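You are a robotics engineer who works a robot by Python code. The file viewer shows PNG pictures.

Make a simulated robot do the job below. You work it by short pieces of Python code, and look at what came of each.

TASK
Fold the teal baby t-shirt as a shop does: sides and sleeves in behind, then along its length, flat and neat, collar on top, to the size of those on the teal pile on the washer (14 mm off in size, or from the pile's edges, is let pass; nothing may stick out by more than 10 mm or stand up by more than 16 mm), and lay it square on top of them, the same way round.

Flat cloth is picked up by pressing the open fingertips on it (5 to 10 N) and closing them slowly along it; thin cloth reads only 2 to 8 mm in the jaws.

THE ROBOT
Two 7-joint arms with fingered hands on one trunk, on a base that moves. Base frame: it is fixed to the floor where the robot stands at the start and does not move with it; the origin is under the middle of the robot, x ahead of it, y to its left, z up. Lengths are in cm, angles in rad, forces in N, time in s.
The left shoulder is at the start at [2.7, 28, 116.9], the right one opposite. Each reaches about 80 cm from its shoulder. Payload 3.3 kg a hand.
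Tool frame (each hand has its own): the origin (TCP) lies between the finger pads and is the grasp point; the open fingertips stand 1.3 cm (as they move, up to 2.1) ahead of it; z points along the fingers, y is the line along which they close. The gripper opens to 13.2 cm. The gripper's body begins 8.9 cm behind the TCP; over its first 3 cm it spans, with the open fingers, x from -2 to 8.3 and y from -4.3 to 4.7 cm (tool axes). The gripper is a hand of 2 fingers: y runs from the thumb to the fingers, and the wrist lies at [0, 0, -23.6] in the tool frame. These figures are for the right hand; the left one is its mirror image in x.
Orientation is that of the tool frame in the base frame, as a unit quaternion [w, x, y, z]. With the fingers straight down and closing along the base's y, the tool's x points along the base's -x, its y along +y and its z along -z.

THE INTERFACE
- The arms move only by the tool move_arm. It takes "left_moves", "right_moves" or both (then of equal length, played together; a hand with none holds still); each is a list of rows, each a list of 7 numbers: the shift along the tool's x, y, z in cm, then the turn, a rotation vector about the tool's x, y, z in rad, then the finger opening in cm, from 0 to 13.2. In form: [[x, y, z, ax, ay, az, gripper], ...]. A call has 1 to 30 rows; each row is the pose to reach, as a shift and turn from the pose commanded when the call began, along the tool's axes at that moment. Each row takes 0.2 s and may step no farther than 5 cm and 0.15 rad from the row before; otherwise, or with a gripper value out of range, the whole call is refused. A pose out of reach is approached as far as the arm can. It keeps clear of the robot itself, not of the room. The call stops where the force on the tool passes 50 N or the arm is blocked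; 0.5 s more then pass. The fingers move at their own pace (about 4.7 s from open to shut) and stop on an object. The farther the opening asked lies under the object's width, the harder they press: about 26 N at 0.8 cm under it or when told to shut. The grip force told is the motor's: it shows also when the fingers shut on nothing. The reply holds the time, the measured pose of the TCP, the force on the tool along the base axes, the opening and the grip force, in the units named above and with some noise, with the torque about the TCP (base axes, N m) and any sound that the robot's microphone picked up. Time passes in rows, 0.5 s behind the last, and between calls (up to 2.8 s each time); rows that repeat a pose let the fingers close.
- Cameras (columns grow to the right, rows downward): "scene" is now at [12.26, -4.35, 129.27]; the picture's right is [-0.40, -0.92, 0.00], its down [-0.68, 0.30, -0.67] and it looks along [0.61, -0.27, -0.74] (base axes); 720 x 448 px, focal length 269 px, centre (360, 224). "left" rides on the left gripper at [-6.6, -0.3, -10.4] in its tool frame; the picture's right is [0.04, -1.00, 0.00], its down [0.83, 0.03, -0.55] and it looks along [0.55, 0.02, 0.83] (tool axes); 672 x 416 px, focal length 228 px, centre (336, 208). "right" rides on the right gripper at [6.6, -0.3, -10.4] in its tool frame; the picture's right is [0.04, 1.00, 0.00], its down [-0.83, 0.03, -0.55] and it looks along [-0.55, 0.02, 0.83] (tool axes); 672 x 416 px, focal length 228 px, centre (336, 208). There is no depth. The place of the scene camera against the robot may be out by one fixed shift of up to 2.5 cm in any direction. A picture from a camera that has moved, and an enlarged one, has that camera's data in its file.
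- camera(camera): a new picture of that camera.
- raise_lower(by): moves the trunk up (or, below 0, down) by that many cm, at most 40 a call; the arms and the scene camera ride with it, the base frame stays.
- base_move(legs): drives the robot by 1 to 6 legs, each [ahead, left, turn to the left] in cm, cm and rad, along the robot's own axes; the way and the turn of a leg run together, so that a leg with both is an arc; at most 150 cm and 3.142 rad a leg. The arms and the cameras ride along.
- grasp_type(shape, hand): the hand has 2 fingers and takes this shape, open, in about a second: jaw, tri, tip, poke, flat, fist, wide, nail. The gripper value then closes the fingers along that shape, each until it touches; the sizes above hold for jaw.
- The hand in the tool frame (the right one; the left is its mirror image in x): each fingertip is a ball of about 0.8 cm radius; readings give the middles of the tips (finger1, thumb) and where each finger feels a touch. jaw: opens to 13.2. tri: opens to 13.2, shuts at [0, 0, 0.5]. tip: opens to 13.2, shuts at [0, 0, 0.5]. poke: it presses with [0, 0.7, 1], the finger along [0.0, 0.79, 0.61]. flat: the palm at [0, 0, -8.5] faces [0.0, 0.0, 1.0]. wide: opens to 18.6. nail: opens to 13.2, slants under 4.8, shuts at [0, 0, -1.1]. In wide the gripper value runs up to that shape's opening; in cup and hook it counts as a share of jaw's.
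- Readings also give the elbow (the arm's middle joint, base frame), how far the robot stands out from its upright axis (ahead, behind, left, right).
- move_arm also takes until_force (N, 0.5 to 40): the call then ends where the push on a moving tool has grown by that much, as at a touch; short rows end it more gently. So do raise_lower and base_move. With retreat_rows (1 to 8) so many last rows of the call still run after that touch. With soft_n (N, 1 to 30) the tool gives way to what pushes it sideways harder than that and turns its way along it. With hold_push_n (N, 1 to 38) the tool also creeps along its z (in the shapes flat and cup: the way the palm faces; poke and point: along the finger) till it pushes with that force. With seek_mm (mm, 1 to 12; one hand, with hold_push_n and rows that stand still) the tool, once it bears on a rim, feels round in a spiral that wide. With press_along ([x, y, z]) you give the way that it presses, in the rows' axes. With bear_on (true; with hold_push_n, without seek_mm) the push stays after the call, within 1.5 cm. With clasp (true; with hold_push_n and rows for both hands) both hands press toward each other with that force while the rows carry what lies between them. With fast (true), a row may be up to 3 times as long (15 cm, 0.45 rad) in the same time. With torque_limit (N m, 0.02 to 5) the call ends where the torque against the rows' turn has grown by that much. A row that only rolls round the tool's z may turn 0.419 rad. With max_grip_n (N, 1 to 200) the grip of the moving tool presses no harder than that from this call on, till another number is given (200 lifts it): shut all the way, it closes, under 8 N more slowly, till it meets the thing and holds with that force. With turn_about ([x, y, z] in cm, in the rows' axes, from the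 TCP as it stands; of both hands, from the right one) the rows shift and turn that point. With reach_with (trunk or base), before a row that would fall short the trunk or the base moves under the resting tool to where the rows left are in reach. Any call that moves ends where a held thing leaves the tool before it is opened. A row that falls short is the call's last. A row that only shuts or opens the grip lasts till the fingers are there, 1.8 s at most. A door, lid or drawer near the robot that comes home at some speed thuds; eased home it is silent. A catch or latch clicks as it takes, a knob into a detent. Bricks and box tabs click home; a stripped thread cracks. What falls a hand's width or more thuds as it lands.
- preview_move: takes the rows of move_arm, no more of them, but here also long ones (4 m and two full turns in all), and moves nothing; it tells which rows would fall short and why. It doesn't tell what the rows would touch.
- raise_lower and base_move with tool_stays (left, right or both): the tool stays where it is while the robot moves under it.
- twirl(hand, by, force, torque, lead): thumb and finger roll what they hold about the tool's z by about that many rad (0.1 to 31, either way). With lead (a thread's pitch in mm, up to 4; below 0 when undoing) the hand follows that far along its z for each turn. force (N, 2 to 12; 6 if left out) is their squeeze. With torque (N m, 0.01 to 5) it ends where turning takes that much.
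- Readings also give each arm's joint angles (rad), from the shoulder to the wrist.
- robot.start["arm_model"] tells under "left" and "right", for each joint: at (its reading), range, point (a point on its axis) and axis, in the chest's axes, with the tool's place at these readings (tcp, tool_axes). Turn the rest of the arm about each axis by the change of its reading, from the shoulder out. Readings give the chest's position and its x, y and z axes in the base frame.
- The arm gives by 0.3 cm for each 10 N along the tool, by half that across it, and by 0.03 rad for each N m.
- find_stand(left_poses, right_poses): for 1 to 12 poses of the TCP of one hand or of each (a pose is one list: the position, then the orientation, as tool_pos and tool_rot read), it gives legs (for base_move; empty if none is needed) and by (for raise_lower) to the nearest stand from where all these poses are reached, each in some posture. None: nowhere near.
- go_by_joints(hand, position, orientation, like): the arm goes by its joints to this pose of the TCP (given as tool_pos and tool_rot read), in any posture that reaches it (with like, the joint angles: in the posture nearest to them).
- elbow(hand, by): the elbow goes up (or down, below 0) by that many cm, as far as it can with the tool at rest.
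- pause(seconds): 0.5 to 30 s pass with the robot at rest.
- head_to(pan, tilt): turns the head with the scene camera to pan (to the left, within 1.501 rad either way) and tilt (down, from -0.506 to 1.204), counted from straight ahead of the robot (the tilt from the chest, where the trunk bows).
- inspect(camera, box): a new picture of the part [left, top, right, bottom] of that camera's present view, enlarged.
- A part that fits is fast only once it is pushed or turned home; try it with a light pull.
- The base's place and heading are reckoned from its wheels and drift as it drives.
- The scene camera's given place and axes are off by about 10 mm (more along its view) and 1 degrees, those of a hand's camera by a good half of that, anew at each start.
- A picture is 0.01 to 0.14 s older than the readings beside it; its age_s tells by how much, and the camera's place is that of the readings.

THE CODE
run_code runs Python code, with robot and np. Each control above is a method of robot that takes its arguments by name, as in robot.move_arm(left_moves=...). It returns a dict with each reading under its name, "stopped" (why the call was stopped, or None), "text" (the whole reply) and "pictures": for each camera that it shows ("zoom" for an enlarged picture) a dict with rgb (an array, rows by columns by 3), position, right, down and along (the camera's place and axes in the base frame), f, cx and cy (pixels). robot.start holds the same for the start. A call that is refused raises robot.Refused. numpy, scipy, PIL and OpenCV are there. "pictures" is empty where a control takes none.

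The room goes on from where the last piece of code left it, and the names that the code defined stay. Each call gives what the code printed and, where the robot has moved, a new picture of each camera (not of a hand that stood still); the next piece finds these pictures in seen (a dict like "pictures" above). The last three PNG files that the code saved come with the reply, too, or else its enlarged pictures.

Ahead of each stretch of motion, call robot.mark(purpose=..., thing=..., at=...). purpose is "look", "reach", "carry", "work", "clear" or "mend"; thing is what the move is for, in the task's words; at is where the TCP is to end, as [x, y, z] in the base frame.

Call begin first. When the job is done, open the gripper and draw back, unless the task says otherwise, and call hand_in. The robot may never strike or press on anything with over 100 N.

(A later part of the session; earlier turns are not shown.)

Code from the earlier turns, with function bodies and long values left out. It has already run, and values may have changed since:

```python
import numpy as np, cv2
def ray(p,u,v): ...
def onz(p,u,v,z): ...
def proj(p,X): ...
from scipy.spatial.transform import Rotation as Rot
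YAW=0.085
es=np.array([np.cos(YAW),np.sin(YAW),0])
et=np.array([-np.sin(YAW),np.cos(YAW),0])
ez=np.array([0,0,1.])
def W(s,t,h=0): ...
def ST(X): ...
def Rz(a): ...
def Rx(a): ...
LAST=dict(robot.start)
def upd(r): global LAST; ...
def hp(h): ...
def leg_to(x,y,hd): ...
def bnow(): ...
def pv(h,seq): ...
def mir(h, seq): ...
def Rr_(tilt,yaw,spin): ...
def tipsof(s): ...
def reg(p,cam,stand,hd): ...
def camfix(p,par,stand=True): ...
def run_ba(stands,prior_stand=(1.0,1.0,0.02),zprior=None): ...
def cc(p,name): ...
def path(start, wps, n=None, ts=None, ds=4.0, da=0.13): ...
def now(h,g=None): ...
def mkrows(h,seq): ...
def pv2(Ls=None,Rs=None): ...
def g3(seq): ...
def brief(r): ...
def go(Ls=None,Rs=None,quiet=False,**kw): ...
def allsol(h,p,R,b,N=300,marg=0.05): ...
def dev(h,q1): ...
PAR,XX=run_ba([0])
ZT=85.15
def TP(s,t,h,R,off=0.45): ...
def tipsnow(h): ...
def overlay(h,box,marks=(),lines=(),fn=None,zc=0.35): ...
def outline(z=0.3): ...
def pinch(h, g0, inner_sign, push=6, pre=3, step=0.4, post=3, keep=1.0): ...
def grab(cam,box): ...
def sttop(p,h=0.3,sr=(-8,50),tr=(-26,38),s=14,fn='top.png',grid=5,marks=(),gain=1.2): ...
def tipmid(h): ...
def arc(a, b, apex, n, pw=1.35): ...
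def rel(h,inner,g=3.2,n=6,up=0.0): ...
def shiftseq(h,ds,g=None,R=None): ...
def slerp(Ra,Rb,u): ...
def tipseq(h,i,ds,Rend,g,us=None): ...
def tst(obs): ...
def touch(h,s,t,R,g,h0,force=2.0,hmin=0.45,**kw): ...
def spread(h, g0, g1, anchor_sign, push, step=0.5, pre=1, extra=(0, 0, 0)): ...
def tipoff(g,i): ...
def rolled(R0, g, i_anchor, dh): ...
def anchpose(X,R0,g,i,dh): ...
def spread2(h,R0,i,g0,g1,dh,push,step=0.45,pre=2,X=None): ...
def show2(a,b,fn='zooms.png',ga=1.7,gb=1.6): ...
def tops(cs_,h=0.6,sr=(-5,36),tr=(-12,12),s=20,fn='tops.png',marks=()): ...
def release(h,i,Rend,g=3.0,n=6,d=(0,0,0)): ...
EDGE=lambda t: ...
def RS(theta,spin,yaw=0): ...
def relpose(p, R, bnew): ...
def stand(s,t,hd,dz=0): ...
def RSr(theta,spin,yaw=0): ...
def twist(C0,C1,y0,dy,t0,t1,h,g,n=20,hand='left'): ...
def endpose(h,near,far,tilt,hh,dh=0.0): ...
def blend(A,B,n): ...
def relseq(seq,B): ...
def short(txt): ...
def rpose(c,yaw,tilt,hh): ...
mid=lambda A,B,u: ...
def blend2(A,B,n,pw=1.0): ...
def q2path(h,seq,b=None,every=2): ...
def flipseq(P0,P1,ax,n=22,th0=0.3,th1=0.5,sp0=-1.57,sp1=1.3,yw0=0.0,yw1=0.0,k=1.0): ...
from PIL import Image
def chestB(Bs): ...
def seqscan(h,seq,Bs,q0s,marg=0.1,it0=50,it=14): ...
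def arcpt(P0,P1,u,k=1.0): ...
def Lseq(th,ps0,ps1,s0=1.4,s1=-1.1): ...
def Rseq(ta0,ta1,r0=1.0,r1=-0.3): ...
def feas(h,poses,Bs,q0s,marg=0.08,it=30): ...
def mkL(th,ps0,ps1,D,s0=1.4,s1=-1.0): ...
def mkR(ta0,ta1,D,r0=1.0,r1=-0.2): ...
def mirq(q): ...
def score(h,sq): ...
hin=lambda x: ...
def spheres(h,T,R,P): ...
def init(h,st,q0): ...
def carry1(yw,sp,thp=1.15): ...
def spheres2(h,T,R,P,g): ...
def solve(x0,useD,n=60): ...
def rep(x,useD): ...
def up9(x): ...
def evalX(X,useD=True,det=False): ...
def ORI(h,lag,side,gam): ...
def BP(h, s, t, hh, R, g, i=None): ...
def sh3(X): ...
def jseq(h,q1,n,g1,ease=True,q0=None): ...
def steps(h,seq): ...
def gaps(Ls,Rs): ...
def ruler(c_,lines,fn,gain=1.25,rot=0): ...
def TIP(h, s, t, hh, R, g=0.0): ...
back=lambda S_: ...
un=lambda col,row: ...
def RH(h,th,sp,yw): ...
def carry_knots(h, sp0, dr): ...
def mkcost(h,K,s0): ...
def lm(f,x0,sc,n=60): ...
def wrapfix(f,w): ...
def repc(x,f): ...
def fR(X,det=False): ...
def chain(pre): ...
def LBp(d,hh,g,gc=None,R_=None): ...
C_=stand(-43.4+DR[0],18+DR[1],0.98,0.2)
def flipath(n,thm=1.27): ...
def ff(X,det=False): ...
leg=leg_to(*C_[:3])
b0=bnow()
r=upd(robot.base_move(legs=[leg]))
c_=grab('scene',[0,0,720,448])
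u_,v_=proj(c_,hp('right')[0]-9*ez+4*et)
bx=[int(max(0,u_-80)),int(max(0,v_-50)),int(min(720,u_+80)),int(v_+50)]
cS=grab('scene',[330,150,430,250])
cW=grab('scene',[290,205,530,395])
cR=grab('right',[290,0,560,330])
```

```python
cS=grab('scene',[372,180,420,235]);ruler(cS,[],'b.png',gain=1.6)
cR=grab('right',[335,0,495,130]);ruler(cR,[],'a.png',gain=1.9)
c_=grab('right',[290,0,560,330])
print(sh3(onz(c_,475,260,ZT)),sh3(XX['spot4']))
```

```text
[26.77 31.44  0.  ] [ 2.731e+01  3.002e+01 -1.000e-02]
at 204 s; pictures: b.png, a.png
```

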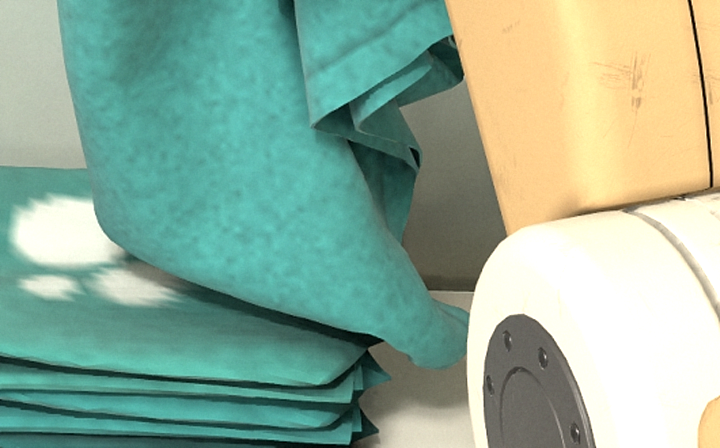

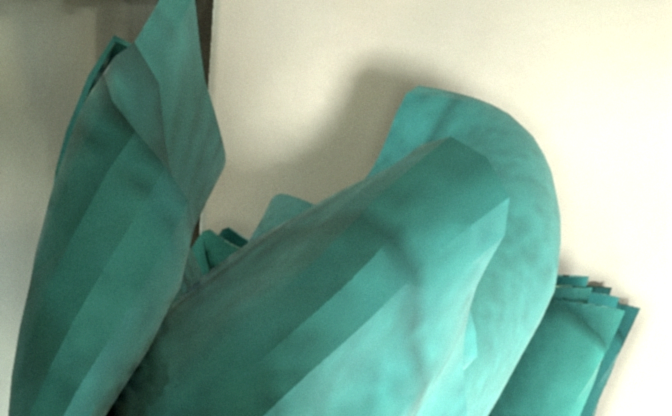

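```python
DR=np.array([-0.54,1.42])
# scene camera: small turn so that the fingertips and the spot agree with the arm
c_=grab('scene',[0,0,720,448])
def SC(c_,a=-0.0125,b=0.0):
    q=dict(c_);Rr=Rot.from_rotvec(a*np.array(c_['down'])+b*np.array(c_['right'])).as_matrix()
    for k in ('right','down','along'): q[k]=Rr@np.array(c_[k])
    return q
for a in (0,-0.0125):
    c2=SC(cW,a);print(a,sh3(onz(c2,227,107,ZT)),sh3(onz(c2,557,376,ZT)))
c2=SC(c_)
for nm,uv in [('bottle R front',(292,263)),('bottle R',(302,250)),('bottle L',(245,258)),('disp R',(262,335)),('cable',(318,255)),('cable2',(332,222))]: print(nm,sh3(onz(c2,*uv,ZT)))
o,d=ray(c2,266,152);print('cap',[sh3(o+d*((s_-ST(o)[0])/(d@es))) for s_ in (28,33)])
o,d=ray(c2,282,190);print('shoulder',[sh3(o+d*((s_-ST(o)[0])/(d@es))) for s_ in (28,33)])
def Rb(th,roll=0,yw=0): return Rz(YAW)@Rx(roll)@Rz(-YAW)@RH('right',th,-np.pi,yw)
def T_(p,R,g=0): return (TP(*p,R),R,g)
for s0_,t0_ in ((15,23),(18,22)):
    S_=[T_((s0_+13,t0_,19),RH('right',0.85,-4.71,0)),T_((s0_+11,t0_,13.5),RH('right',0.8,-4.71,0)),T_((s0_+5,t0_,8),RH('right',0.7,-4.71,0)),T_((s0_,t0_,2.8),RH('right',0.65,-4.71,0)),T_((s0_-4,t0_,2.8),RH('right',0.65,-4.71,0)),T_((s0_-2,t0_+3,8),RH('right',0.75,-4,0)),
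        T_((s0_+5,t0_+6.5,6),Rb(0.9,-0.3)),T_((s0_+5,t0_+6.5,1.5),Rb(0.9,-0.3)),T_((s0_+5,t0_-3,12),Rb(0.85,-0.15)),T_((s0_+10,t0_-5,20),Rb(0.85)),T_((39.3,20,24),Rb(0.85)),T_((39.3,28,16),Rb(0.85,-0.15)),T_((39.3,35,8),Rb(0.85,-0.3))]
    print(pv2(None,S_));print(q2path('right',S_).round(2))
```

```text
0 [27.32 30.58  0.  ] [-2.68  1.32  0.  ]
-0.0125 [27.22 31.53  0.  ] [-2.6   2.02  0.  ]
bottle R front [20.13 47.17  0.  ]
bottle R [25.86 46.19  0.  ]
bottle L [20.77 60.8   0.  ]
disp R [-1.58 45.89  0.  ]
cable [24.15 41.08  0.  ]
cable2 [41.44 40.79  0.  ]
cap [array([28.  , 52.04, 27.5 ]), array([33.  , 54.56, 25.84])]
shoulder [array([28.  , 49.81, 17.62]), array([33.  , 52.15, 15.15])]
right hand would fall short: row 1, 2, 5, 6, 7, 8, 9, 10, 11, 13 (row 1: joint 6 at its end (1 is at the shoulder); short by 4.1 cm and 0.035 rad; the last pose is in reach with the trunk moved by -5.0 cm; with reach_with the robot looks for a place from which the rows are in reach)
[[ 0.67  0.47  0.21  1.93 -0.23 -1.99 -2.45]
 [ 0.51  0.5   0.11  2.04 -0.18 -1.99 -2.32]
 [ 0.25  0.62 -0.09  2.25 -0.27 -1.94 -1.88]
 [ 0.18  0.73 -0.37  2.29 -0.45 -1.95 -1.37]
 [ 0.45  0.98 -0.96  2.39 -0.02 -1.99 -1.31]
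 [ 0.3   0.76 -0.45  2.36 -0.01 -1.99 -1.06]
 [ 0.63  0.63 -0.59  1.79  0.18 -1.99 -0.65]
 [ 0.63  0.54 -0.57  1.7  -0.   -1.99 -0.48]
 [ 0.22  0.51  0.17  2.27 -0.2  -1.99 -0.74]
 [ 0.47  0.42  0.41  2.18 -0.2  -1.99 -1.03]
 [ 1.06  0.63  0.16  1.38 -0.22 -1.84 -1.04]
 [ 1.09  0.58 -0.24  1.13 -0.18 -1.66 -0.81]
 [ 1.36  0.3  -0.67  0.3  -0.   -1.26 -0.76]]
right hand would fall short: row 6, 7, 9, 10, 11, 13 (row 6: joint 6 at its end (1 is at the shoulder); short by 3.9 cm and 0.419 rad; the last pose is in reach with the trunk moved by -5.0 cm; with reach_with the robot looks for a place from which the rows are in reach)
[[ 0.75  0.58  0.11  1.81 -0.   -1.99 -2.6 ]
 [ 0.52  0.58  0.08  1.95  0.03 -1.9  -2.47]
 [ 0.24  0.73 -0.13  2.18 -0.01 -1.84 -2.03]
 [ 0.2   0.89 -0.45  2.25 -0.19 -1.84 -1.49]
 [ 0.22  0.86 -0.55  2.35 -0.25 -1.97 -1.37]
 [ 0.31  0.73 -0.35  2.31 -0.   -1.99 -1.16]
 [ 0.69  0.62 -0.56  1.71  0.19 -1.99 -0.72]
 [ 0.67  0.59 -0.63  1.64  0.19 -1.95 -0.65]
 [ 0.3   0.52  0.2   2.17 -0.19 -1.99 -0.81]
 [ 0.57  0.46  0.42  2.06 -0.19 -1.99 -1.08]
 [ 1.06  0.63  0.17  1.38 -0.23 -1.84 -1.04]
 [ 1.09  0.58 -0.24  1.13 -0.19 -1.66 -0.8 ]
 [ 1.36  0.3  -0.67  0.3  -0.   -1.26 -0.76]]
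at 204 s; pictures: scene, 587_zoom.png
```

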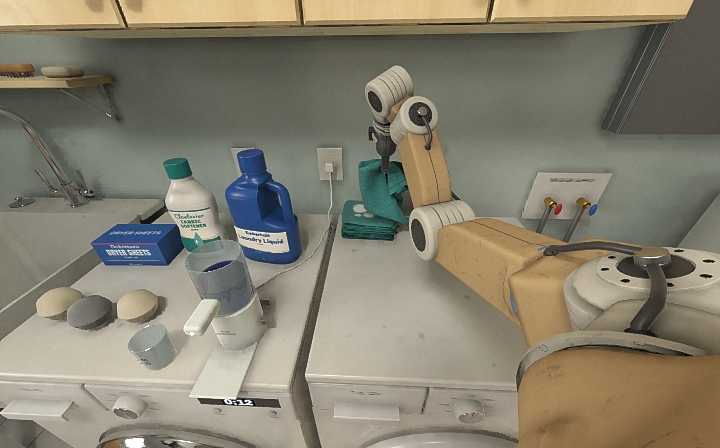

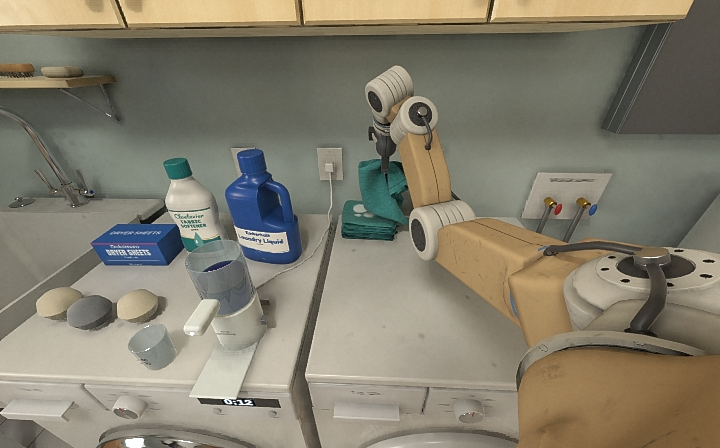

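```python
lay1=[T_((42,27,23),RH('right',0.85,-4.71,0)),T_((45.3,28.5,19),RH('right',0.8,-4.71,0)),T_((40,28.7,14),RH('right',0.7,-4.71,0)),T_((34.3,28.7,8.2),RH('right',0.62,-4.71,0)),T_((30,28.7,8.2),RH('right',0.62,-4.71,0))]
for th,ro in ((0.85,-0.3),(0.95,-0.25)):
  lay2=[T_((33,31,13),RH('right',0.75,-4,0)),T_((39.3,35,12),Rb(th,ro)),T_((39.3,35,7),Rb(th,ro)),T_((39.3,27,17),Rb(th,ro/2)),T_((39.3,20,24),Rb(th)),T_((39.3,35,8),Rb(th,ro))]
  for st in [(-43.3,19.5,0.989),(-43.3,26,0.989),(-43.3,30,0.9),(-42.5,28,0.8)]:
    B_=stand(*st,0.2);S_=relseq(lay1+lay2,B_);Q=q2path('right',S_);print(th,ro,st,short(pv2(None,S_)),'q4',Q[:,3].round(1),'q6',Q[:,5].round(1))
```

```text
0.85 -0.3 (-43.3, 19.5, 0.989) [('right', '8, 11', 'the arm is stretched')] q4 [1.  0.8 1.3 1.6 1.8 1.6 0.4 0.3 1.2 1.4 0.3] q6 [-1.6 -1.4 -1.5 -1.5 -1.6 -1.7 -1.4 -1.2 -1.7 -1.8 -1.3]
0.85 -0.3 (-43.3, 26, 0.989) every row is in reach q4 [1.2 1.  1.5 1.8 1.9 1.8 1.  0.9 1.4 1.5 1. ] q6 [-1.7 -1.5 -1.5 -1.5 -1.6 -1.7 -1.6 -1.5 -1.7 -1.9 -1.5]
0.85 -0.3 (-43.3, 30, 0.9) every row is in reach q4 [1.1 1.  1.4 1.7 1.9 1.7 1.  0.9 1.3 1.4 0.9] q6 [-1.7 -1.4 -1.5 -1.4 -1.6 -1.7 -1.6 -1.5 -1.7 -1.8 -1.5]
0.85 -0.3 (-42.5, 28, 0.8) every row is in reach q4 [0.9 0.7 1.3 1.6 1.8 1.6 0.6 0.5 1.2 1.3 0.5] q6 [-1.6 -1.3 -1.4 -1.4 -1.6 -1.7 -1.4 -1.3 -1.6 -1.8 -1.3]
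0.95 -0.25 (-43.3, 19.5, 0.989) [('right', '7, 8, 11', 'the arm is stretched')] q4 [1.  0.8 1.3 1.6 1.8 1.6 0.3 0.3 1.  1.2 0.3] q6 [-1.6 -1.4 -1.5 -1.5 -1.6 -1.7 -1.4 -1.3 -1.7 -1.9 -1.3]
0.95 -0.25 (-43.3, 26, 0.989) every row is in reach q4 [1.2 1.  1.5 1.8 1.9 1.8 0.9 0.8 1.3 1.4 0.8] q6 [-1.7 -1.5 -1.5 -1.5 -1.6 -1.7 -1.6 -1.5 -1.8 -1.9 -1.5]
0.95 -0.25 (-43.3, 30, 0.9) every row is in reach q4 [1.1 1.  1.4 1.7 1.9 1.7 0.8 0.8 1.2 1.3 0.8] q6 [-1.7 -1.4 -1.5 -1.4 -1.6 -1.7 -1.6 -1.5 -1.7 -1.9 -1.5]
0.95 -0.25 (-42.5, 28, 0.8) [('right', '7, 8, 11', 'the arm is stretched')] q4 [0.9 0.7 1.3 1.6 1.8 1.6 0.3 0.3 1.  1.2 0.3] q6 [-1.6 -1.3 -1.4 -1.4 -1.6 -1.7 -1.3 -1.2 -1.7 -1.8 -1.3]
at 204 s; pictures: scene
```

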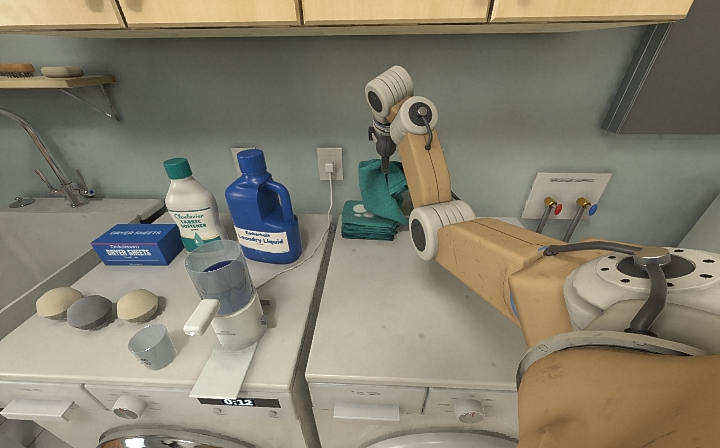

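```python
Ra=RH('right',0.82,-4.71,0.0)
Rs=path(now('right',0.0),[TIP('right',39,23.5,24.3,RH('right',0.87,-4.71,0)),TIP('right',45.3,23.2,23.8,Ra)],n=6)
tx=pv2(None,Rs);print(tx,steps('right',Rs))
if 'every row' in tx:
    r=go(None,Rs)
    x0,y0,h0=LAST['robot x, y, heading'];d=5.5*et
    r=upd(robot.base_move(legs=[leg_to(x0+d[0],y0+d[1],h0)]));print(r['stopped'],ST(np.r_[r['robot x, y, heading'][:2],0]),r['robot x, y, heading'],tipmid('right'))
    cS=grab('scene',[325,130,445,250]);ruler(cS,[],'b.png',gain=1.4)
    cR=grab('right',[270,0,590,360]);ruler(cR,[],'a.png',gain=1.5)
```

```text
every row is in reach (np.float64(1.9), np.float64(0.02))
t=205.3 stopped=None
L st=[-30.82  76.44] h=7.51 F=[0.3, 3.0, -2.8] w=2.47 g=0.1 q=[-0.04, 0.24, -0.14, 2.01, -0.0, -0.41, 2.75] tips=[[-0.02, 1.98, 0.53], [-0.01, -2.15, 0.46]]
R st=[45.06 23.21] h=24.22 F=[-0.4, -0.4, -0.4] w=0.00 g=19.9 q=[1.38, 0.68, -0.13, 0.83, -0.39, -1.5, -2.37] tips=[[-0.01, 1.0, 0.6], [0.01, -0.87, 0.62]]
right joints allow a turn about the tool's z of: [6.283, -1.396]
stops so far: 1
None [-43.52131237  24.56855907] [-0.12, 3.7, 0.987] [45.39375299 28.78687697 23.71866248]
at 207 s; pictures: scene, right, left, b.png, a.png
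```

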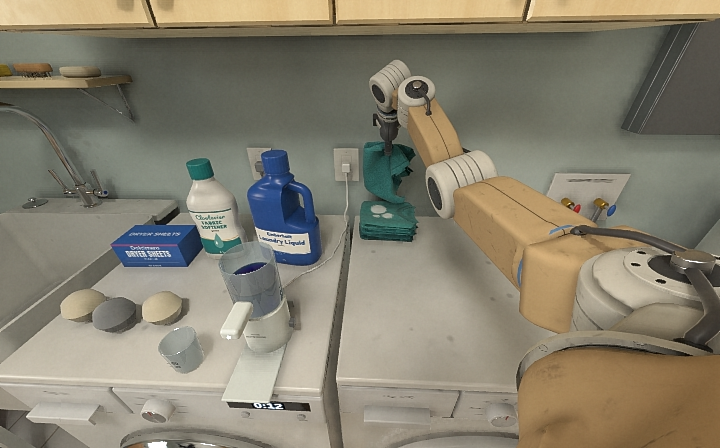

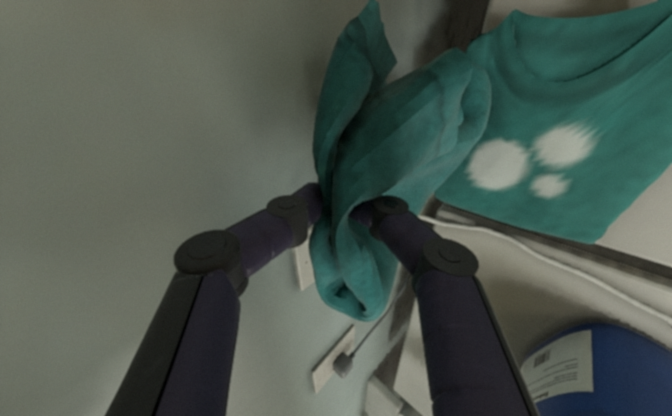

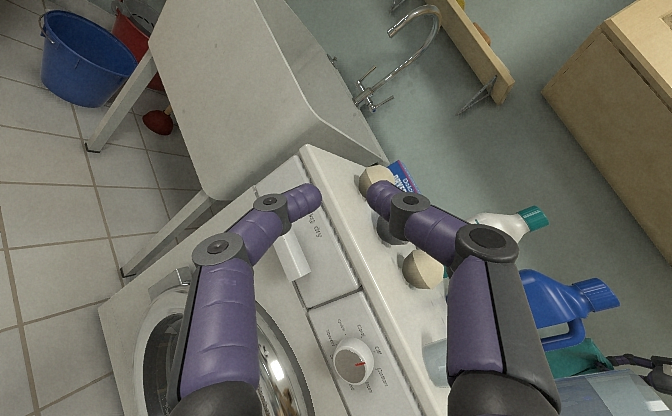

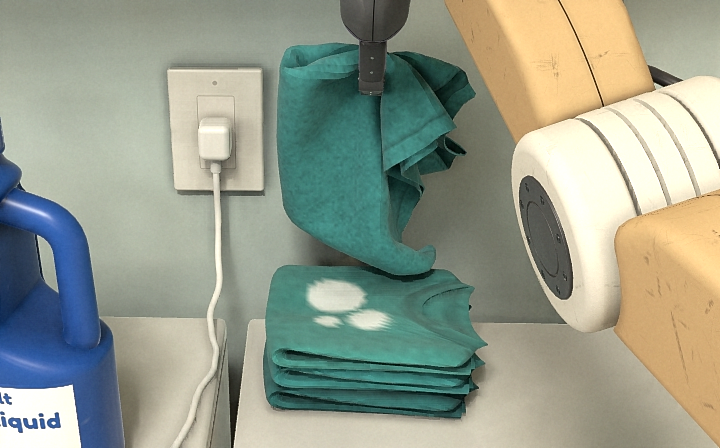

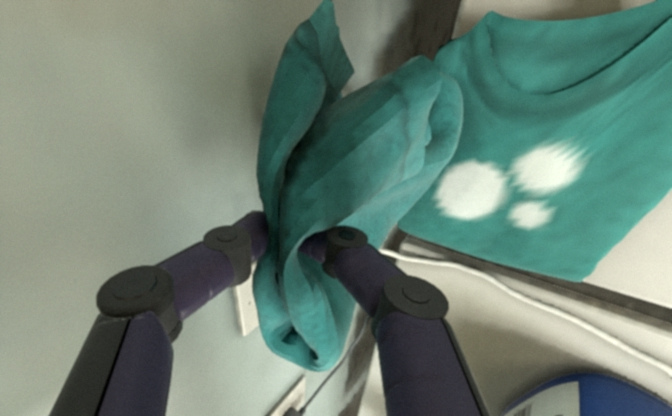

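```python
cP=grab('right',[420,0,672,260]);cSp=SC(grab('scene',[350,190,430,250]))
PILE=dict(right=cP,scene=cSp)
def blobs(c_,thr):
    im=c_['rgb'].astype(int);m=((im[...,0]>thr)&(im[...,1]-im[...,0]<22)).astype('u1');n,lab,st,cen=cv2.connectedComponentsWithStats(m)
    return [(cen[i].round(1),int(st[i,4])) for i in range(1,n) if 150<st[i,4]<14000]
print(blobs(cP,100),blobs(cSp,120))
for (uv,a) in blobs(cP,100): print(a,sh3(onz(cP,*(uv+.5),90.65)))
for (uv,a) in blobs(cSp,120): print('s',a,sh3(onz(cSp,*(uv+.5),90.65)))
print({k:sh3(XX[k]).tolist() for k in ('pawbig','pawmid','pawsmall','neckF','neckN','shN','shF','foldN','foldF')})
Image.fromarray(np.hstack([np.array(sttop(c_,h=5.5,sr=(28,52),tr=(15,40),s=26,grid=2,fn=None,gain=g_)) for c_,g_ in ((cP,1.6),(cSp,1.3))])).save('tops.png')
```

```text
[(array([442.9,   7.3]), 1876), (array([625.7,   2.2]), 163), (array([496.9, 234.1]), 4164), (array([ 41.4, 273.7]), 8003), (array([393.7, 263.1]), 5743), (array([629.1, 357.9]), 10163), (array([474.6, 297.1]), 1304), (array([320.2, 346.5]), 405), (array([390.9, 389.3]), 7148), (array([ 80.9, 399.5]), 714), (array([ 50.3, 409.5]), 254)] [(array([11.2, 48.4]), 2276), (array([ 22.9, 199.4]), 6939), (array([88.7, 37.3]), 1499), (array([683.3, 102.8]), 1637), (array([272.5, 144.9]), 5335), (array([339.6, 191.5]), 2187), (array([257.3, 193.4]), 625), (array([ 42.2, 206. ]), 461), (array([ 12.5, 383.4]), 2497)]
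1876 [43.15 19.1   5.5 ]
163 [37.33 19.38  5.5 ]
4164 [37.09 28.18  5.5 ]
8003 [78.92 44.32  5.5 ]
5743 [40.71 30.87  5.5 ]
10163 [30.37 32.39  5.5 ]
1304 [36.51 31.56  5.5 ]
405 [42.81 38.15  5.5 ]
7148 [37.75 39.15  5.5 ]
714 [72.05 63.53  5.5 ]
254 [81.43 72.48  5.5 ]
s 2276 [49.39 43.69  5.5 ]
s 6939 [36.17 40.88  5.5 ]
s 1499 [50.85 40.29  5.5 ]
s 1637 [47.02 13.67  5.5 ]
s 5335 [41.59 31.15  5.5 ]
s 2187 [38.05 28.21  5.5 ]
s 625 [37.57 31.51  5.5 ]
s 461 [35.74 40.02  5.5 ]
s 2497 [23.78 39.13  5.5 ]
{'pawbig': [41.89, 29.76, 5.37], 'pawmid': [37.87, 26.71, 5.59], 'pawsmall': [37.24, 29.96, 5.69], 'neckF': [44.77, 17.68, 5.25], 'neckN': [36.12, 17.26, 4.69], 'shN': [32.41, 19.43, 5.15], 'shF': [47.21, 19.85, 5.42], 'foldN': [32.69, 33.83, 5.36], 'foldF': [46.39, 34.31, 5.69]}
at 208 s; pictures: tops.png
```

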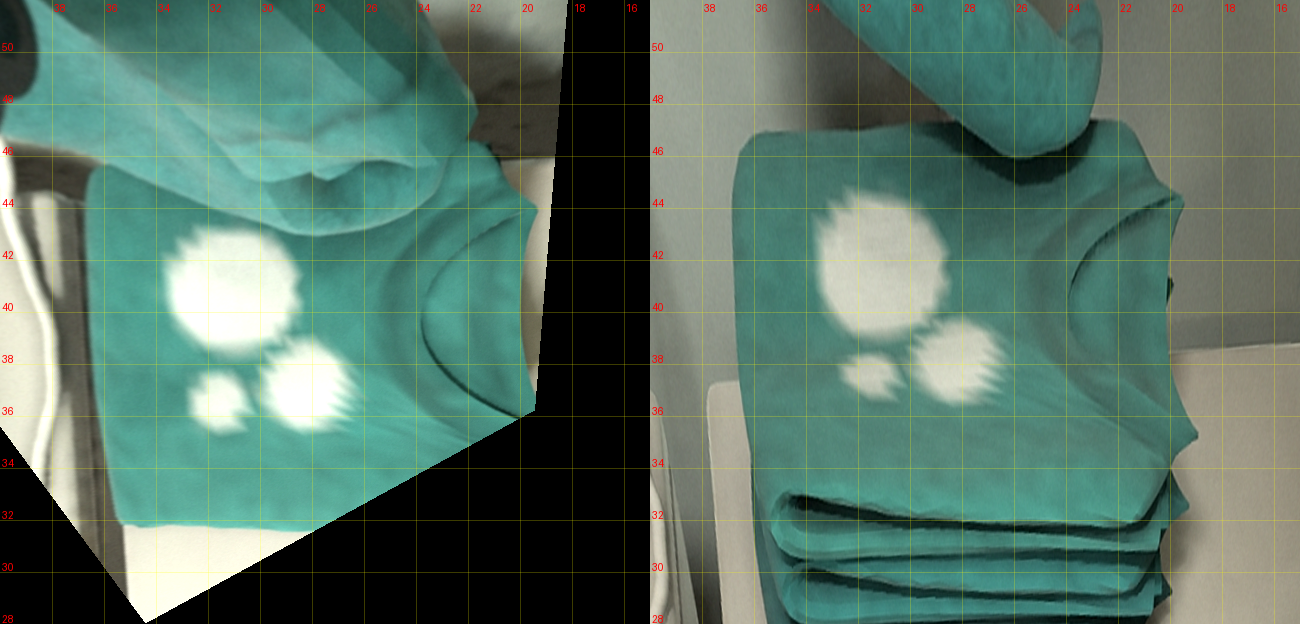

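```python
DR=np.array([-0.75,1.53]);YQ=0.02
for smax in (48.2,47.5,46.8):
    wps=[TIP('right',smax-0.3,28.6,22.3,RH('right',0.72,-4.71,YQ)),TIP('right',smax,28.6,18.6,RH('right',0.68,-4.71,YQ)),TIP('right',44.3,28.8,16.0,RH('right',0.72,-4.71,YQ)),TIP('right',41.2,29.0,14.2,RH('right',0.72,-4.71,YQ))]
    Rs=path(now('right',0.0),wps,n=12);tx=pv2(None,Rs);print(smax,short(tx),q2path('right',Rs)[:,3].round(2))
    if 'every row' in tx and q2path('right',Rs)[:,3].min()>0.35: break
if 'every row' in tx:
    r=go(None,Rs);print(tipmid('right'))
    cS=SC(grab('scene',[340,160,440,250]));ruler(cS,[],'b.png',gain=1.4)
    cR=grab('right',[200,0,560,360]);ruler(cR,[],'a.png',gain=1.5)
```

```text
48.2 every row is in reach [0.8  0.8  0.84 0.87 0.89 0.91 0.98 1.07 1.15 1.22 1.29 1.35]
t=210.8 stopped=None
L st=[-30.87  82.  ] h=7.51 F=[0.7, 3.3, -2.8] w=2.47 g=0.1 q=[-0.04, 0.24, -0.14, 2.01, -0.0, -0.41, 2.75] tips=[[-0.02, 1.98, 0.53], [-0.01, -2.15, 0.46]]
R st=[40.75 28.93] h=14.64 F=[0.0, -0.3, 0.0] w=0.00 g=20.2 q=[0.82, 0.67, 0.05, 1.37, -0.48, -1.49, -2.14] tips=[[-0.01, 1.0, 0.6], [0.01, -0.87, 0.62]]
right joints allow a turn about the tool's z of: [6.283, -2.094]
stops so far: 1
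[41.16909152 28.93778368 14.18913195]
at 211 s; pictures: scene, right, b.png, a.png
```

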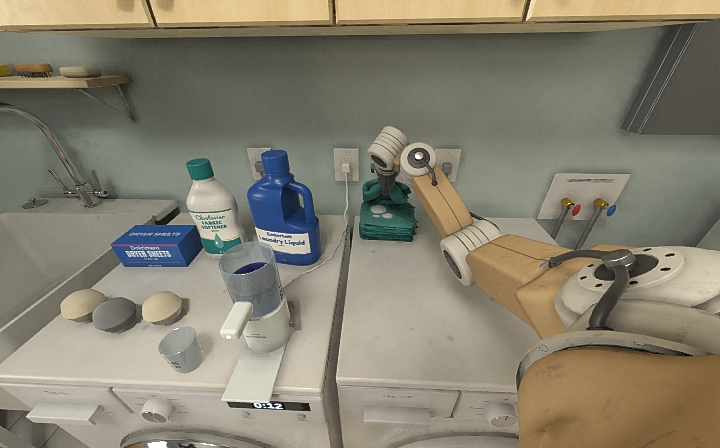

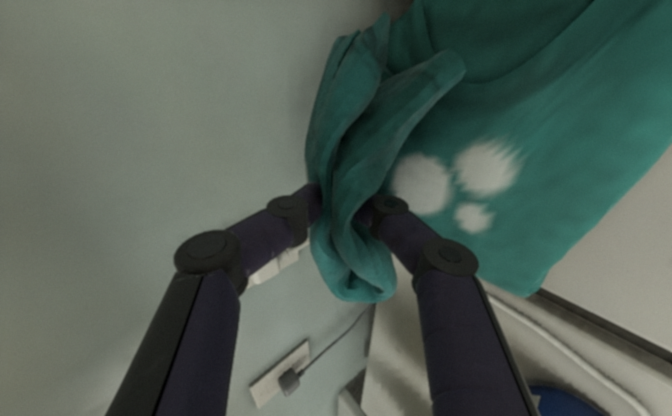

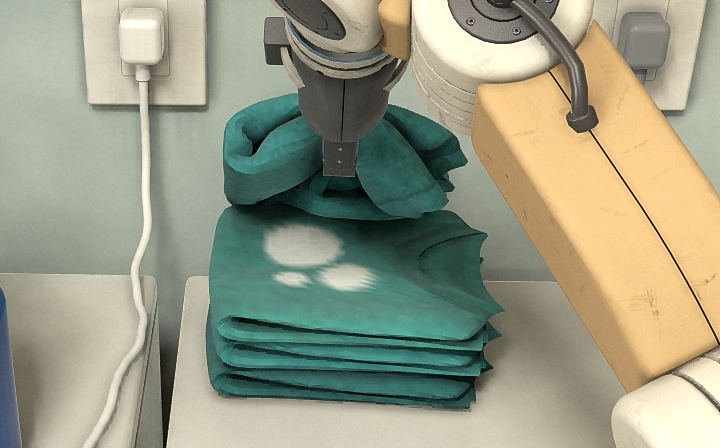

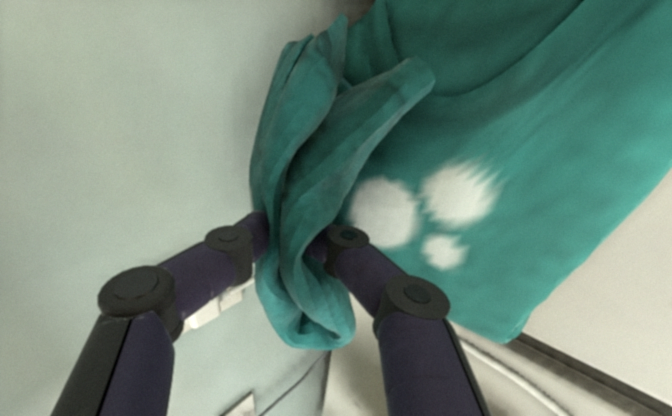

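```python
cS=SC(grab('scene',[358,170,414,212]));ruler(cS,[],'b.png',gain=1.9)
cR=grab('right',[300,0,500,130]);ruler(cR,[],'a.png',gain=2.4)
```

```text
at 211 s; pictures: b.png, a.png
```

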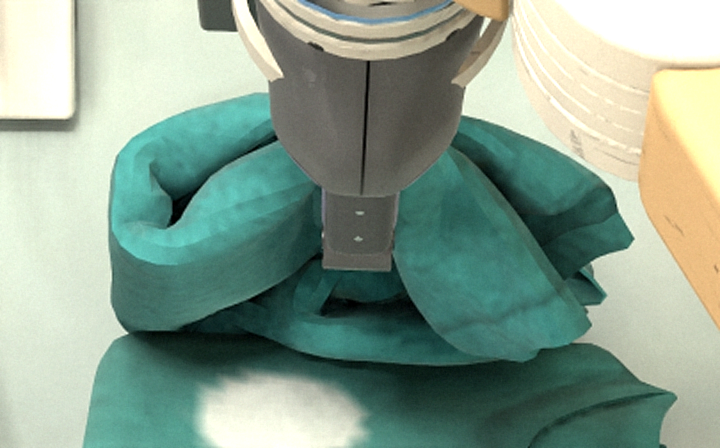

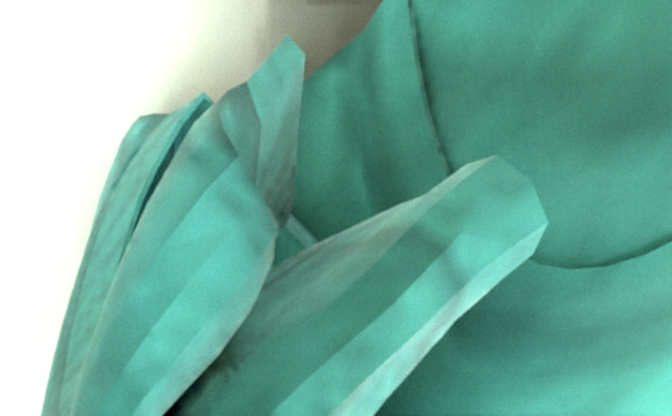

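```python
wps=[TIP('right',37.8,29.1,13.2,RH('right',0.7,-4.71,YQ)),TIP('right',35.2,29.3,11.4,RH('right',0.64,-4.71,YQ)),TIP('right',34.1,29.2,9.0,RH('right',0.6,-4.71,YQ))]
Rs=path(now('right',0.0),wps,n=8);tx=pv2(None,Rs);print(tx)
if 'every row' in tx:
    r=go(None,Rs);print(tipmid('right'))
    cS=SC(grab('scene',[345,180,435,250]));ruler(cS,[],'b.png',gain=1.5)
    cR=grab('right',[160,0,560,380]);ruler(cR,[],'a.png',gain=1.6)
```

```text
every row is in reach
t=213.3 stopped=None
L st=[-30.87  82.01] h=7.50 F=[0.6, 3.3, -2.9] w=2.47 g=0.0 q=[-0.04, 0.24, -0.14, 2.01, -0.0, -0.41, 2.75] tips=[[-0.02, 1.98, 0.53], [-0.01, -2.15, 0.46]]
R st=[33.58 29.25] h=9.38 F=[0.1, 0.1, 0.3] w=0.00 g=20.1 q=[0.46, 0.76, -0.08, 1.76, -0.39, -1.51, -1.85] tips=[[-0.01, 1.0, 0.6], [0.01, -0.87, 0.62]]
right joints allow a turn about the tool's z of: [6.283, -2.269]
stops so far: 1
[34.04915579 29.2602861   8.97967847]
at 213 s; pictures: scene, right, b.png, a.png
```

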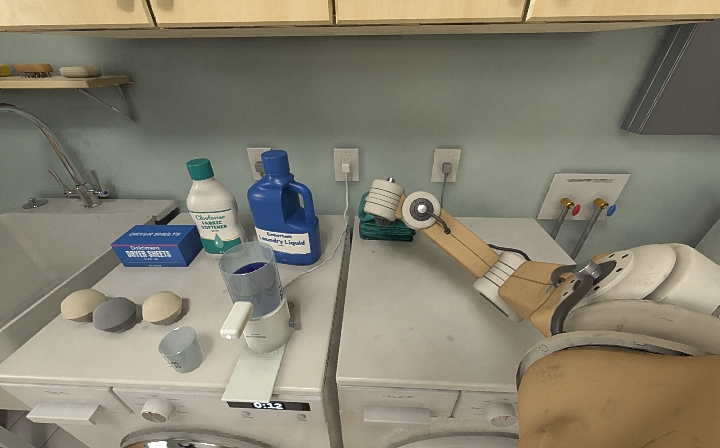

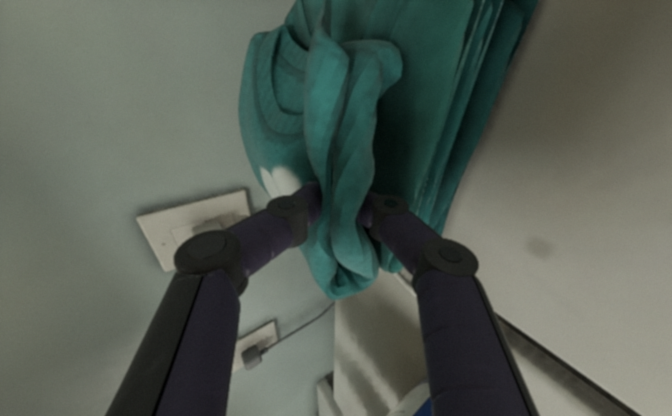

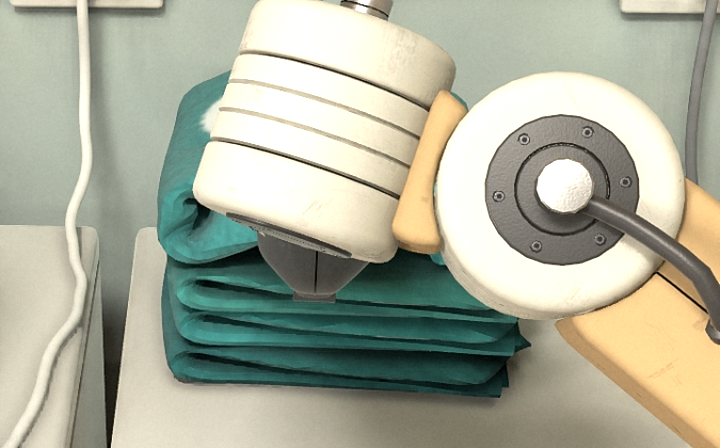

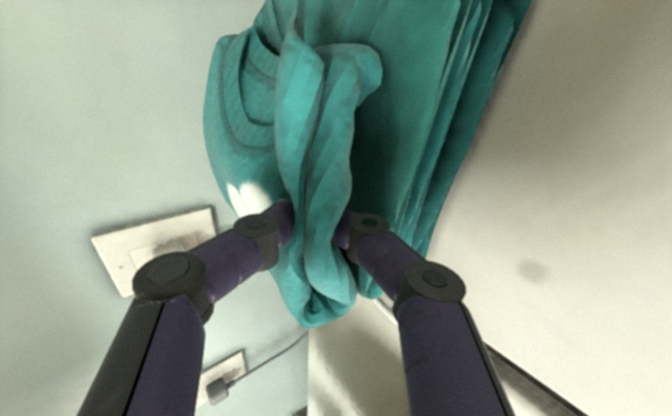

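```python
Rr=RH('right',0.6,-4.71,YQ)
a=TIP('right',33.8,29.7,8.0,Rr)
Rs=blend(now('right',0.0),a,2)
Rs+=[(a[0]+ez*0.1*k,Rr,3.0) for k in range(1,6)]
e=Rs[-1][0]
Rs+=[(e-es*d+ez*z_,Rr,3.0) for d,z_ in ((1.0,0),(2.6,0.1),(4.4,0.5))]
Rv=Rb(0.9,-0.25,YQ)
Rs+=path(Rs[-1],[T_((28.5,31,13),slerp(Rr,Rv,0.4),3.2),T_((36.5,35,15),Rv,3.6)],n=13,ts=[0.4,1])
tx=pv2(None,Rs);print(tx,steps('right',Rs),q2path('right',Rs)[-1].round(2),gaps([now('left')]*len(Rs),Rs)[1]['right'])
print([sh3(p+R@np.array([6.8,0,-10.8])).round(0).tolist() for p,R,g in Rs[9::3]])
if 'every row' in tx and steps('right',Rs)[1]<0.149:
    robot.mark(purpose='mend',thing='folded teal baby t-shirt',at=W(39,35.5,7).round(1).tolist())
    r=go(None,Rs);print(tipmid('right'))
    cS=SC(grab('scene',[345,170,435,250]));ruler(cS,[],'b.png',gain=1.5)
    cR=grab('right',[180,150,600,416]);ruler(cR,[],'a.png',gain=1.6,rot=2)
```

```text
every row is in reach (np.float64(1.84), np.float64(0.109)) [ 1.13  0.53 -0.39  1.08  0.   -1.75 -0.94] [ 7.   6.5  5.4  5.5  5.6  5.7  5.8  5.8  5.9  6.3  7.   7.2  7.6  8.
  8.5  9.1  9.7 10.5 11.4 12.4 12.9 13.2 13.4]
[[20.0, 23.0, 15.0], [18.0, 25.0, 17.0], [17.0, 27.0, 18.0], [18.0, 31.0, 19.0], [22.0, 35.0, 19.0]]
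t=218.5 stopped=None
L st=[-30.89  82.02] h=7.50 F=[0.7, 3.1, -3.0] w=2.47 g=0.0 q=[-0.04, 0.24, -0.14, 2.02, -0.0, -0.41, 2.75] tips=[[-0.02, 1.98, 0.53], [-0.01, -2.15, 0.46]]
R st=[36.22 35.12] h=15.37 F=[-0.2, -0.2, 0.0] w=3.40 g=0.1 q=[1.13, 0.54, -0.4, 1.11, 0.03, -1.76, -0.96] tips=[[0.0, 2.55, 0.51], [0.01, -2.6, 0.57]]
right joints allow a turn about the tool's z of: [5.411, -3.316]
stops so far: 1
[36.55561518 34.9929158  14.96292243]
at 218 s; pictures: scene, right, b.png, a.png
```

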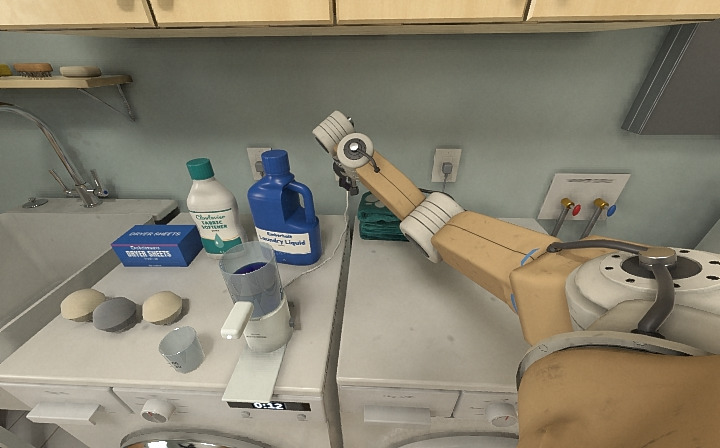

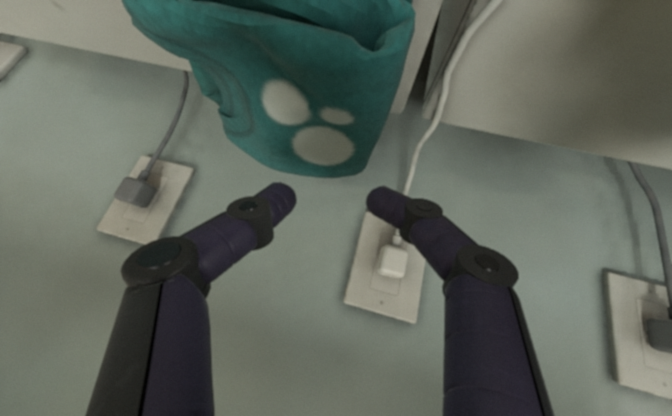

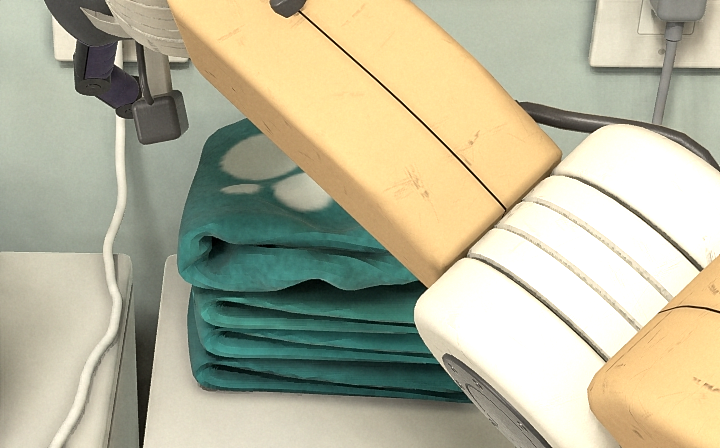

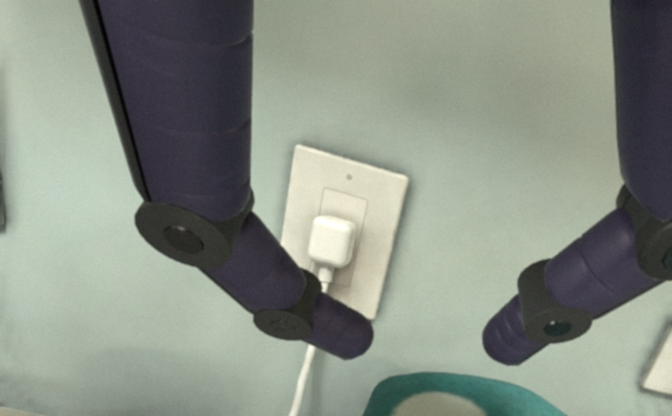

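```python
cR=grab('right',[150,0,460,190]);ruler(cR,[],'a.png',gain=1.7)
cS=SC(grab('scene',[355,185,405,230]));ruler(cS,[],'b.png',gain=1.7)
print(sh3(cR['position']),blobs(cR,70),blobs(cS,75))
```

```text
[25.25 35.85 18.97] [(array([618.9, 115.9]), 1862), (array([290.7, 224.1]), 7399), (array([403.6, 252.4]), 1518), (array([372.8, 316.1]), 8187)] [(array([100.9,   8.7]), 646), (array([63.3, 66.1]), 159), (array([249. , 185.5]), 745)]
at 218 s; pictures: a.png, b.png
```

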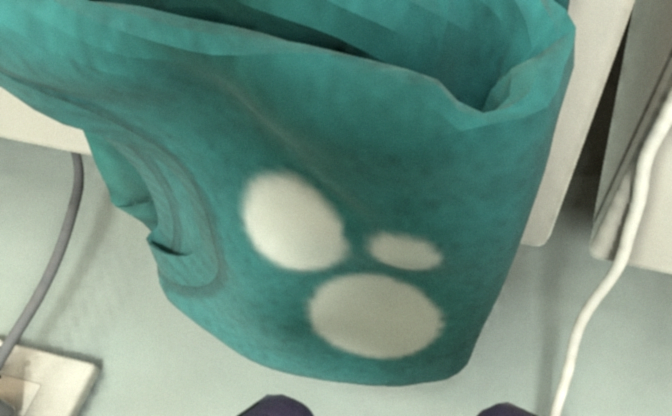

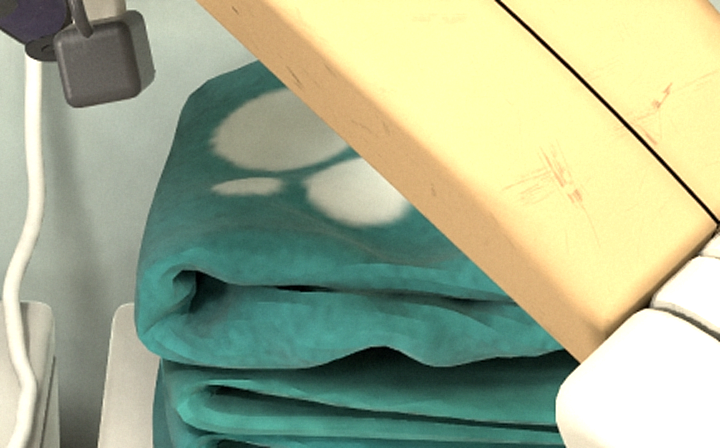

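```python
for b in (-0.005,0,0.005):
    c2=SC(PILE['scene'],0,b);print(b,sh3(onz(c2,340.1,192,90.65)))
_SC=SC
SCb=[b for b in (-0.0055,0.0055) if abs(ST(onz(_SC(PILE['scene'],0,b),340.1,192,90.65))[0]-37.09)<0.4][0];print(SCb)
def SC(c_,a=-0.0125,b=None): return _SC(c_,a,SCb if b is None else b)
cS=SC(grab('scene',[355,185,405,230]))
for nm,a,b in [('small',(404,252),(249,186)),('small L',(443,260),(211,188)),('mid',(293,222),(360,192)),('big L',(443,325),(211,140)),('loop in',(487,108),(187,270)),('far corner',(462,375),(190,93)),('near outer',(575,45),(136,310))]:
    print(nm,*tst([(cR,*a),(cS,*b)]))
for uv in [(560,110),(535,190),(510,260),(485,320),(470,358)]:
    print(uv,[sh3(onz(cR,*uv,ZT+h_)).tolist() for h_ in (7,8,9)])
for uv in [(136,270),(146,220),(160,175),(175,125)]:
    print(uv,[sh3(onz(cS,*uv,ZT+h_)).tolist() for h_ in (7,8,9)])
```

```text
-0.005 [37.26 28.18  5.5 ]
0 [38.05 28.21  5.5 ]
0.005 [38.84 28.23  5.5 ]
-0.0055
small [37.2  33.78  9.31] [0.03 0.03]
small L [37.43 34.92  9.06] [0.03 0.03]
mid [36.96 30.49  9.44] [0.04 0.04]
big L [41.4  35.33  8.61] [0.07 0.07]
loop in [32.86 35.19  8.85] [0.04 0.04]
far corner [47.5  36.71  7.17] [0.11 0.11]
near outer [31.82 36.53  8.08] [0.05 0.05]
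(560, 110) [[33.86, 36.82, 7.0], [33.14, 36.74, 8.0], [32.42, 36.66, 9.0]]
(535, 190) [[36.2, 36.93, 7.0], [35.28, 36.84, 8.0], [34.37, 36.75, 9.0]]
(510, 260) [[39.15, 36.95, 7.0], [37.99, 36.86, 8.0], [36.83, 36.77, 9.0]]
(485, 320) [[42.89, 36.85, 7.0], [41.41, 36.77, 8.0], [39.94, 36.68, 9.0]]
(470, 358) [[46.18, 36.8, 7.0], [44.43, 36.72, 8.0], [42.68, 36.64, 9.0]]
(136, 270) [[35.86, 37.03, 7.0], [34.18, 36.79, 8.0], [32.49, 36.56, 9.0]]
(146, 220) [[38.89, 37.12, 7.0], [37.13, 36.88, 8.0], [35.37, 36.64, 9.0]]
(160, 175) [[41.81, 37.04, 7.0], [39.97, 36.81, 8.0], [38.14, 36.57, 9.0]]
(175, 125) [[45.25, 36.97, 7.0], [43.33, 36.74, 8.0], [41.41, 36.5, 9.0]]
at 218 s; pictures: 627_zoom.png
```

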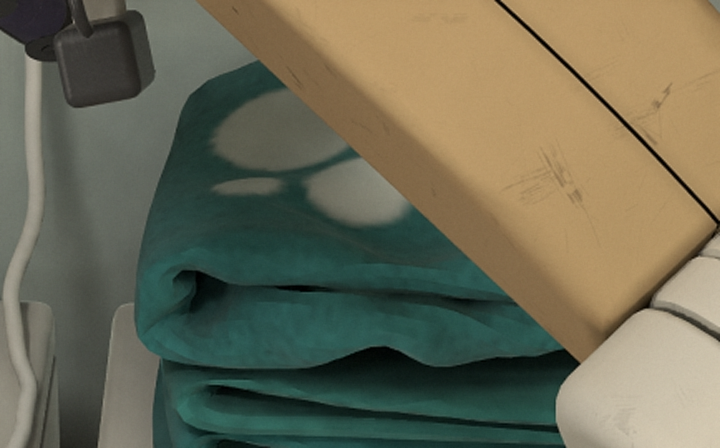

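```python
cB_=SC(grab('scene',[235,100,385,270]));ruler(cB_,[],'b.png',gain=1.2)
c_=SC(grab('scene',[0,0,720,448]));cl=grab('left',[440,230,672,416]);ruler(cl,[],'c.png')
def ats(c_,uv,s_): o,d=ray(c_,*uv);return sh3(o+d*((s_-ST(o)[0])/(d@es)))
print('wrist left',ats(c_,(312,130),21),ats(c_,(335,150),20))
full=cc(robot.camera(camera='left')['pictures']['left'],'left')
print('cap',tst([(c_,274,153),(full,614,296)]))
for uv in [(287,155),(289,175),(305,188),(314,210),(320,250)]: print(uv,ats(c_,uv,22),ats(c_,uv,27))
```

```text
wrist left [21.   43.66 34.13] [20.   39.06 30.56]
cap (array([21.9 , 52.87, 28.94]), array([0.03, 0.03]))
(287, 155) [22.   50.09 28.57] [27.   52.19 26.83]
(289, 175) [22.   50.39 23.98] [27.   52.52 21.82]
(305, 188) [22.   47.09 20.93] [27.   48.91 18.49]
(314, 210) [22.  45.6 15.2] [27.   47.28 12.23]
(320, 250) [22.   45.3   3.01] [27.   46.96 -1.08]
at 218 s; pictures: b.png, c.png
```

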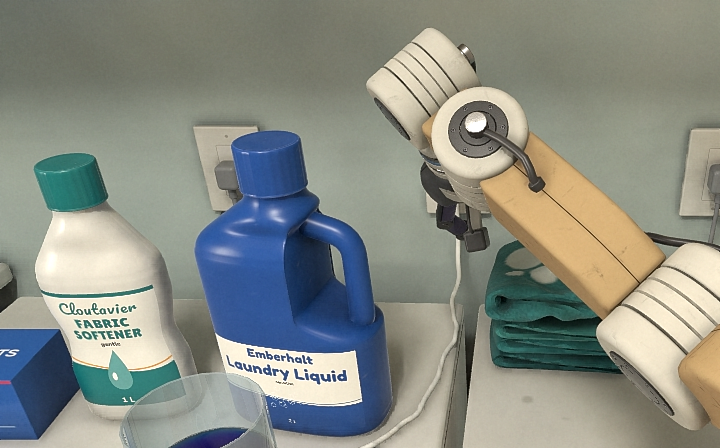

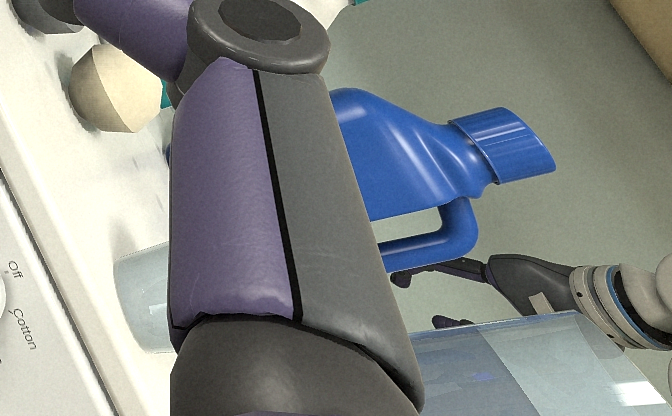

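```python
Rk=Rb(0.9,-0.3,YQ)
Rs=[T_((37.6,35.6,13.3),slerp(Rv,Rk,0.5),3.0),T_((38.8,36.1,11.3),Rk,2.8),T_((39.3,36.15,9.7),Rk,2.8),T_((39.3,36.15,8.7),Rk,2.8),T_((39.3,36.15,7.8),Rk,2.8),T_((39.3,36.15,7.2),Rk,2.8),T_((39.3,36.15,6.9),Rk,2.8),T_((39.3,36.15,6.6),Rk,2.8)]
tx=pv2(None,Rs);print(tx,q2path('right',Rs)[-1].round(2))
if 'every row' in tx:
    r=go(None,Rs,until_force=1.8);print([sh3(X) for X in tipsnow('right')])
    cR=grab('right',[190,30,480,290]);ruler(cR,[[X] for X in tipsnow('right')],'a.png',gain=1.8,rot=2)
    cS=SC(grab('scene',[335,175,415,245]));ruler(cS,[],'b.png',gain=1.5)
```

```text
every row is in reach [ 1.18  0.44 -0.52  0.65  0.04 -1.41 -0.89]
t=223.1 stopped=stopped in row 8 (right hand): the force on the tool changed by as much as was asked; the commanded pose now lies on the row's line, as far along as the tool got
L st=[-30.9   82.03] h=7.50 F=[0.6, 3.1, -2.9] w=2.47 g=0.0 q=[-0.04, 0.24, -0.14, 2.02, -0.0, -0.41, 2.75] tips=[[-0.02, 1.98, 0.53], [-0.01, -2.15, 0.46]]
R st=[39.04 36.23] h=7.30 F=[0.0, 0.3, 1.5] w=2.79 g=0.0 q=[1.17, 0.46, -0.51, 0.72, 0.03, -1.46, -0.9] tips=[[0.0, 2.21, 0.53], [-0.03, -2.33, 0.45]]
right joints allow a turn about the tool's z of: [4.538, -2.793]
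stops so far: 1
stopped in row 8 (right hand): the force on the tool changed by as much as was asked; the commanded pose now lies on the row's line, as far along as the tool got
[array([39.32, 38.23,  6.25]), array([39.39, 33.91,  7.67])]
at 223 s; pictures: scene, right, a.png, b.png
```

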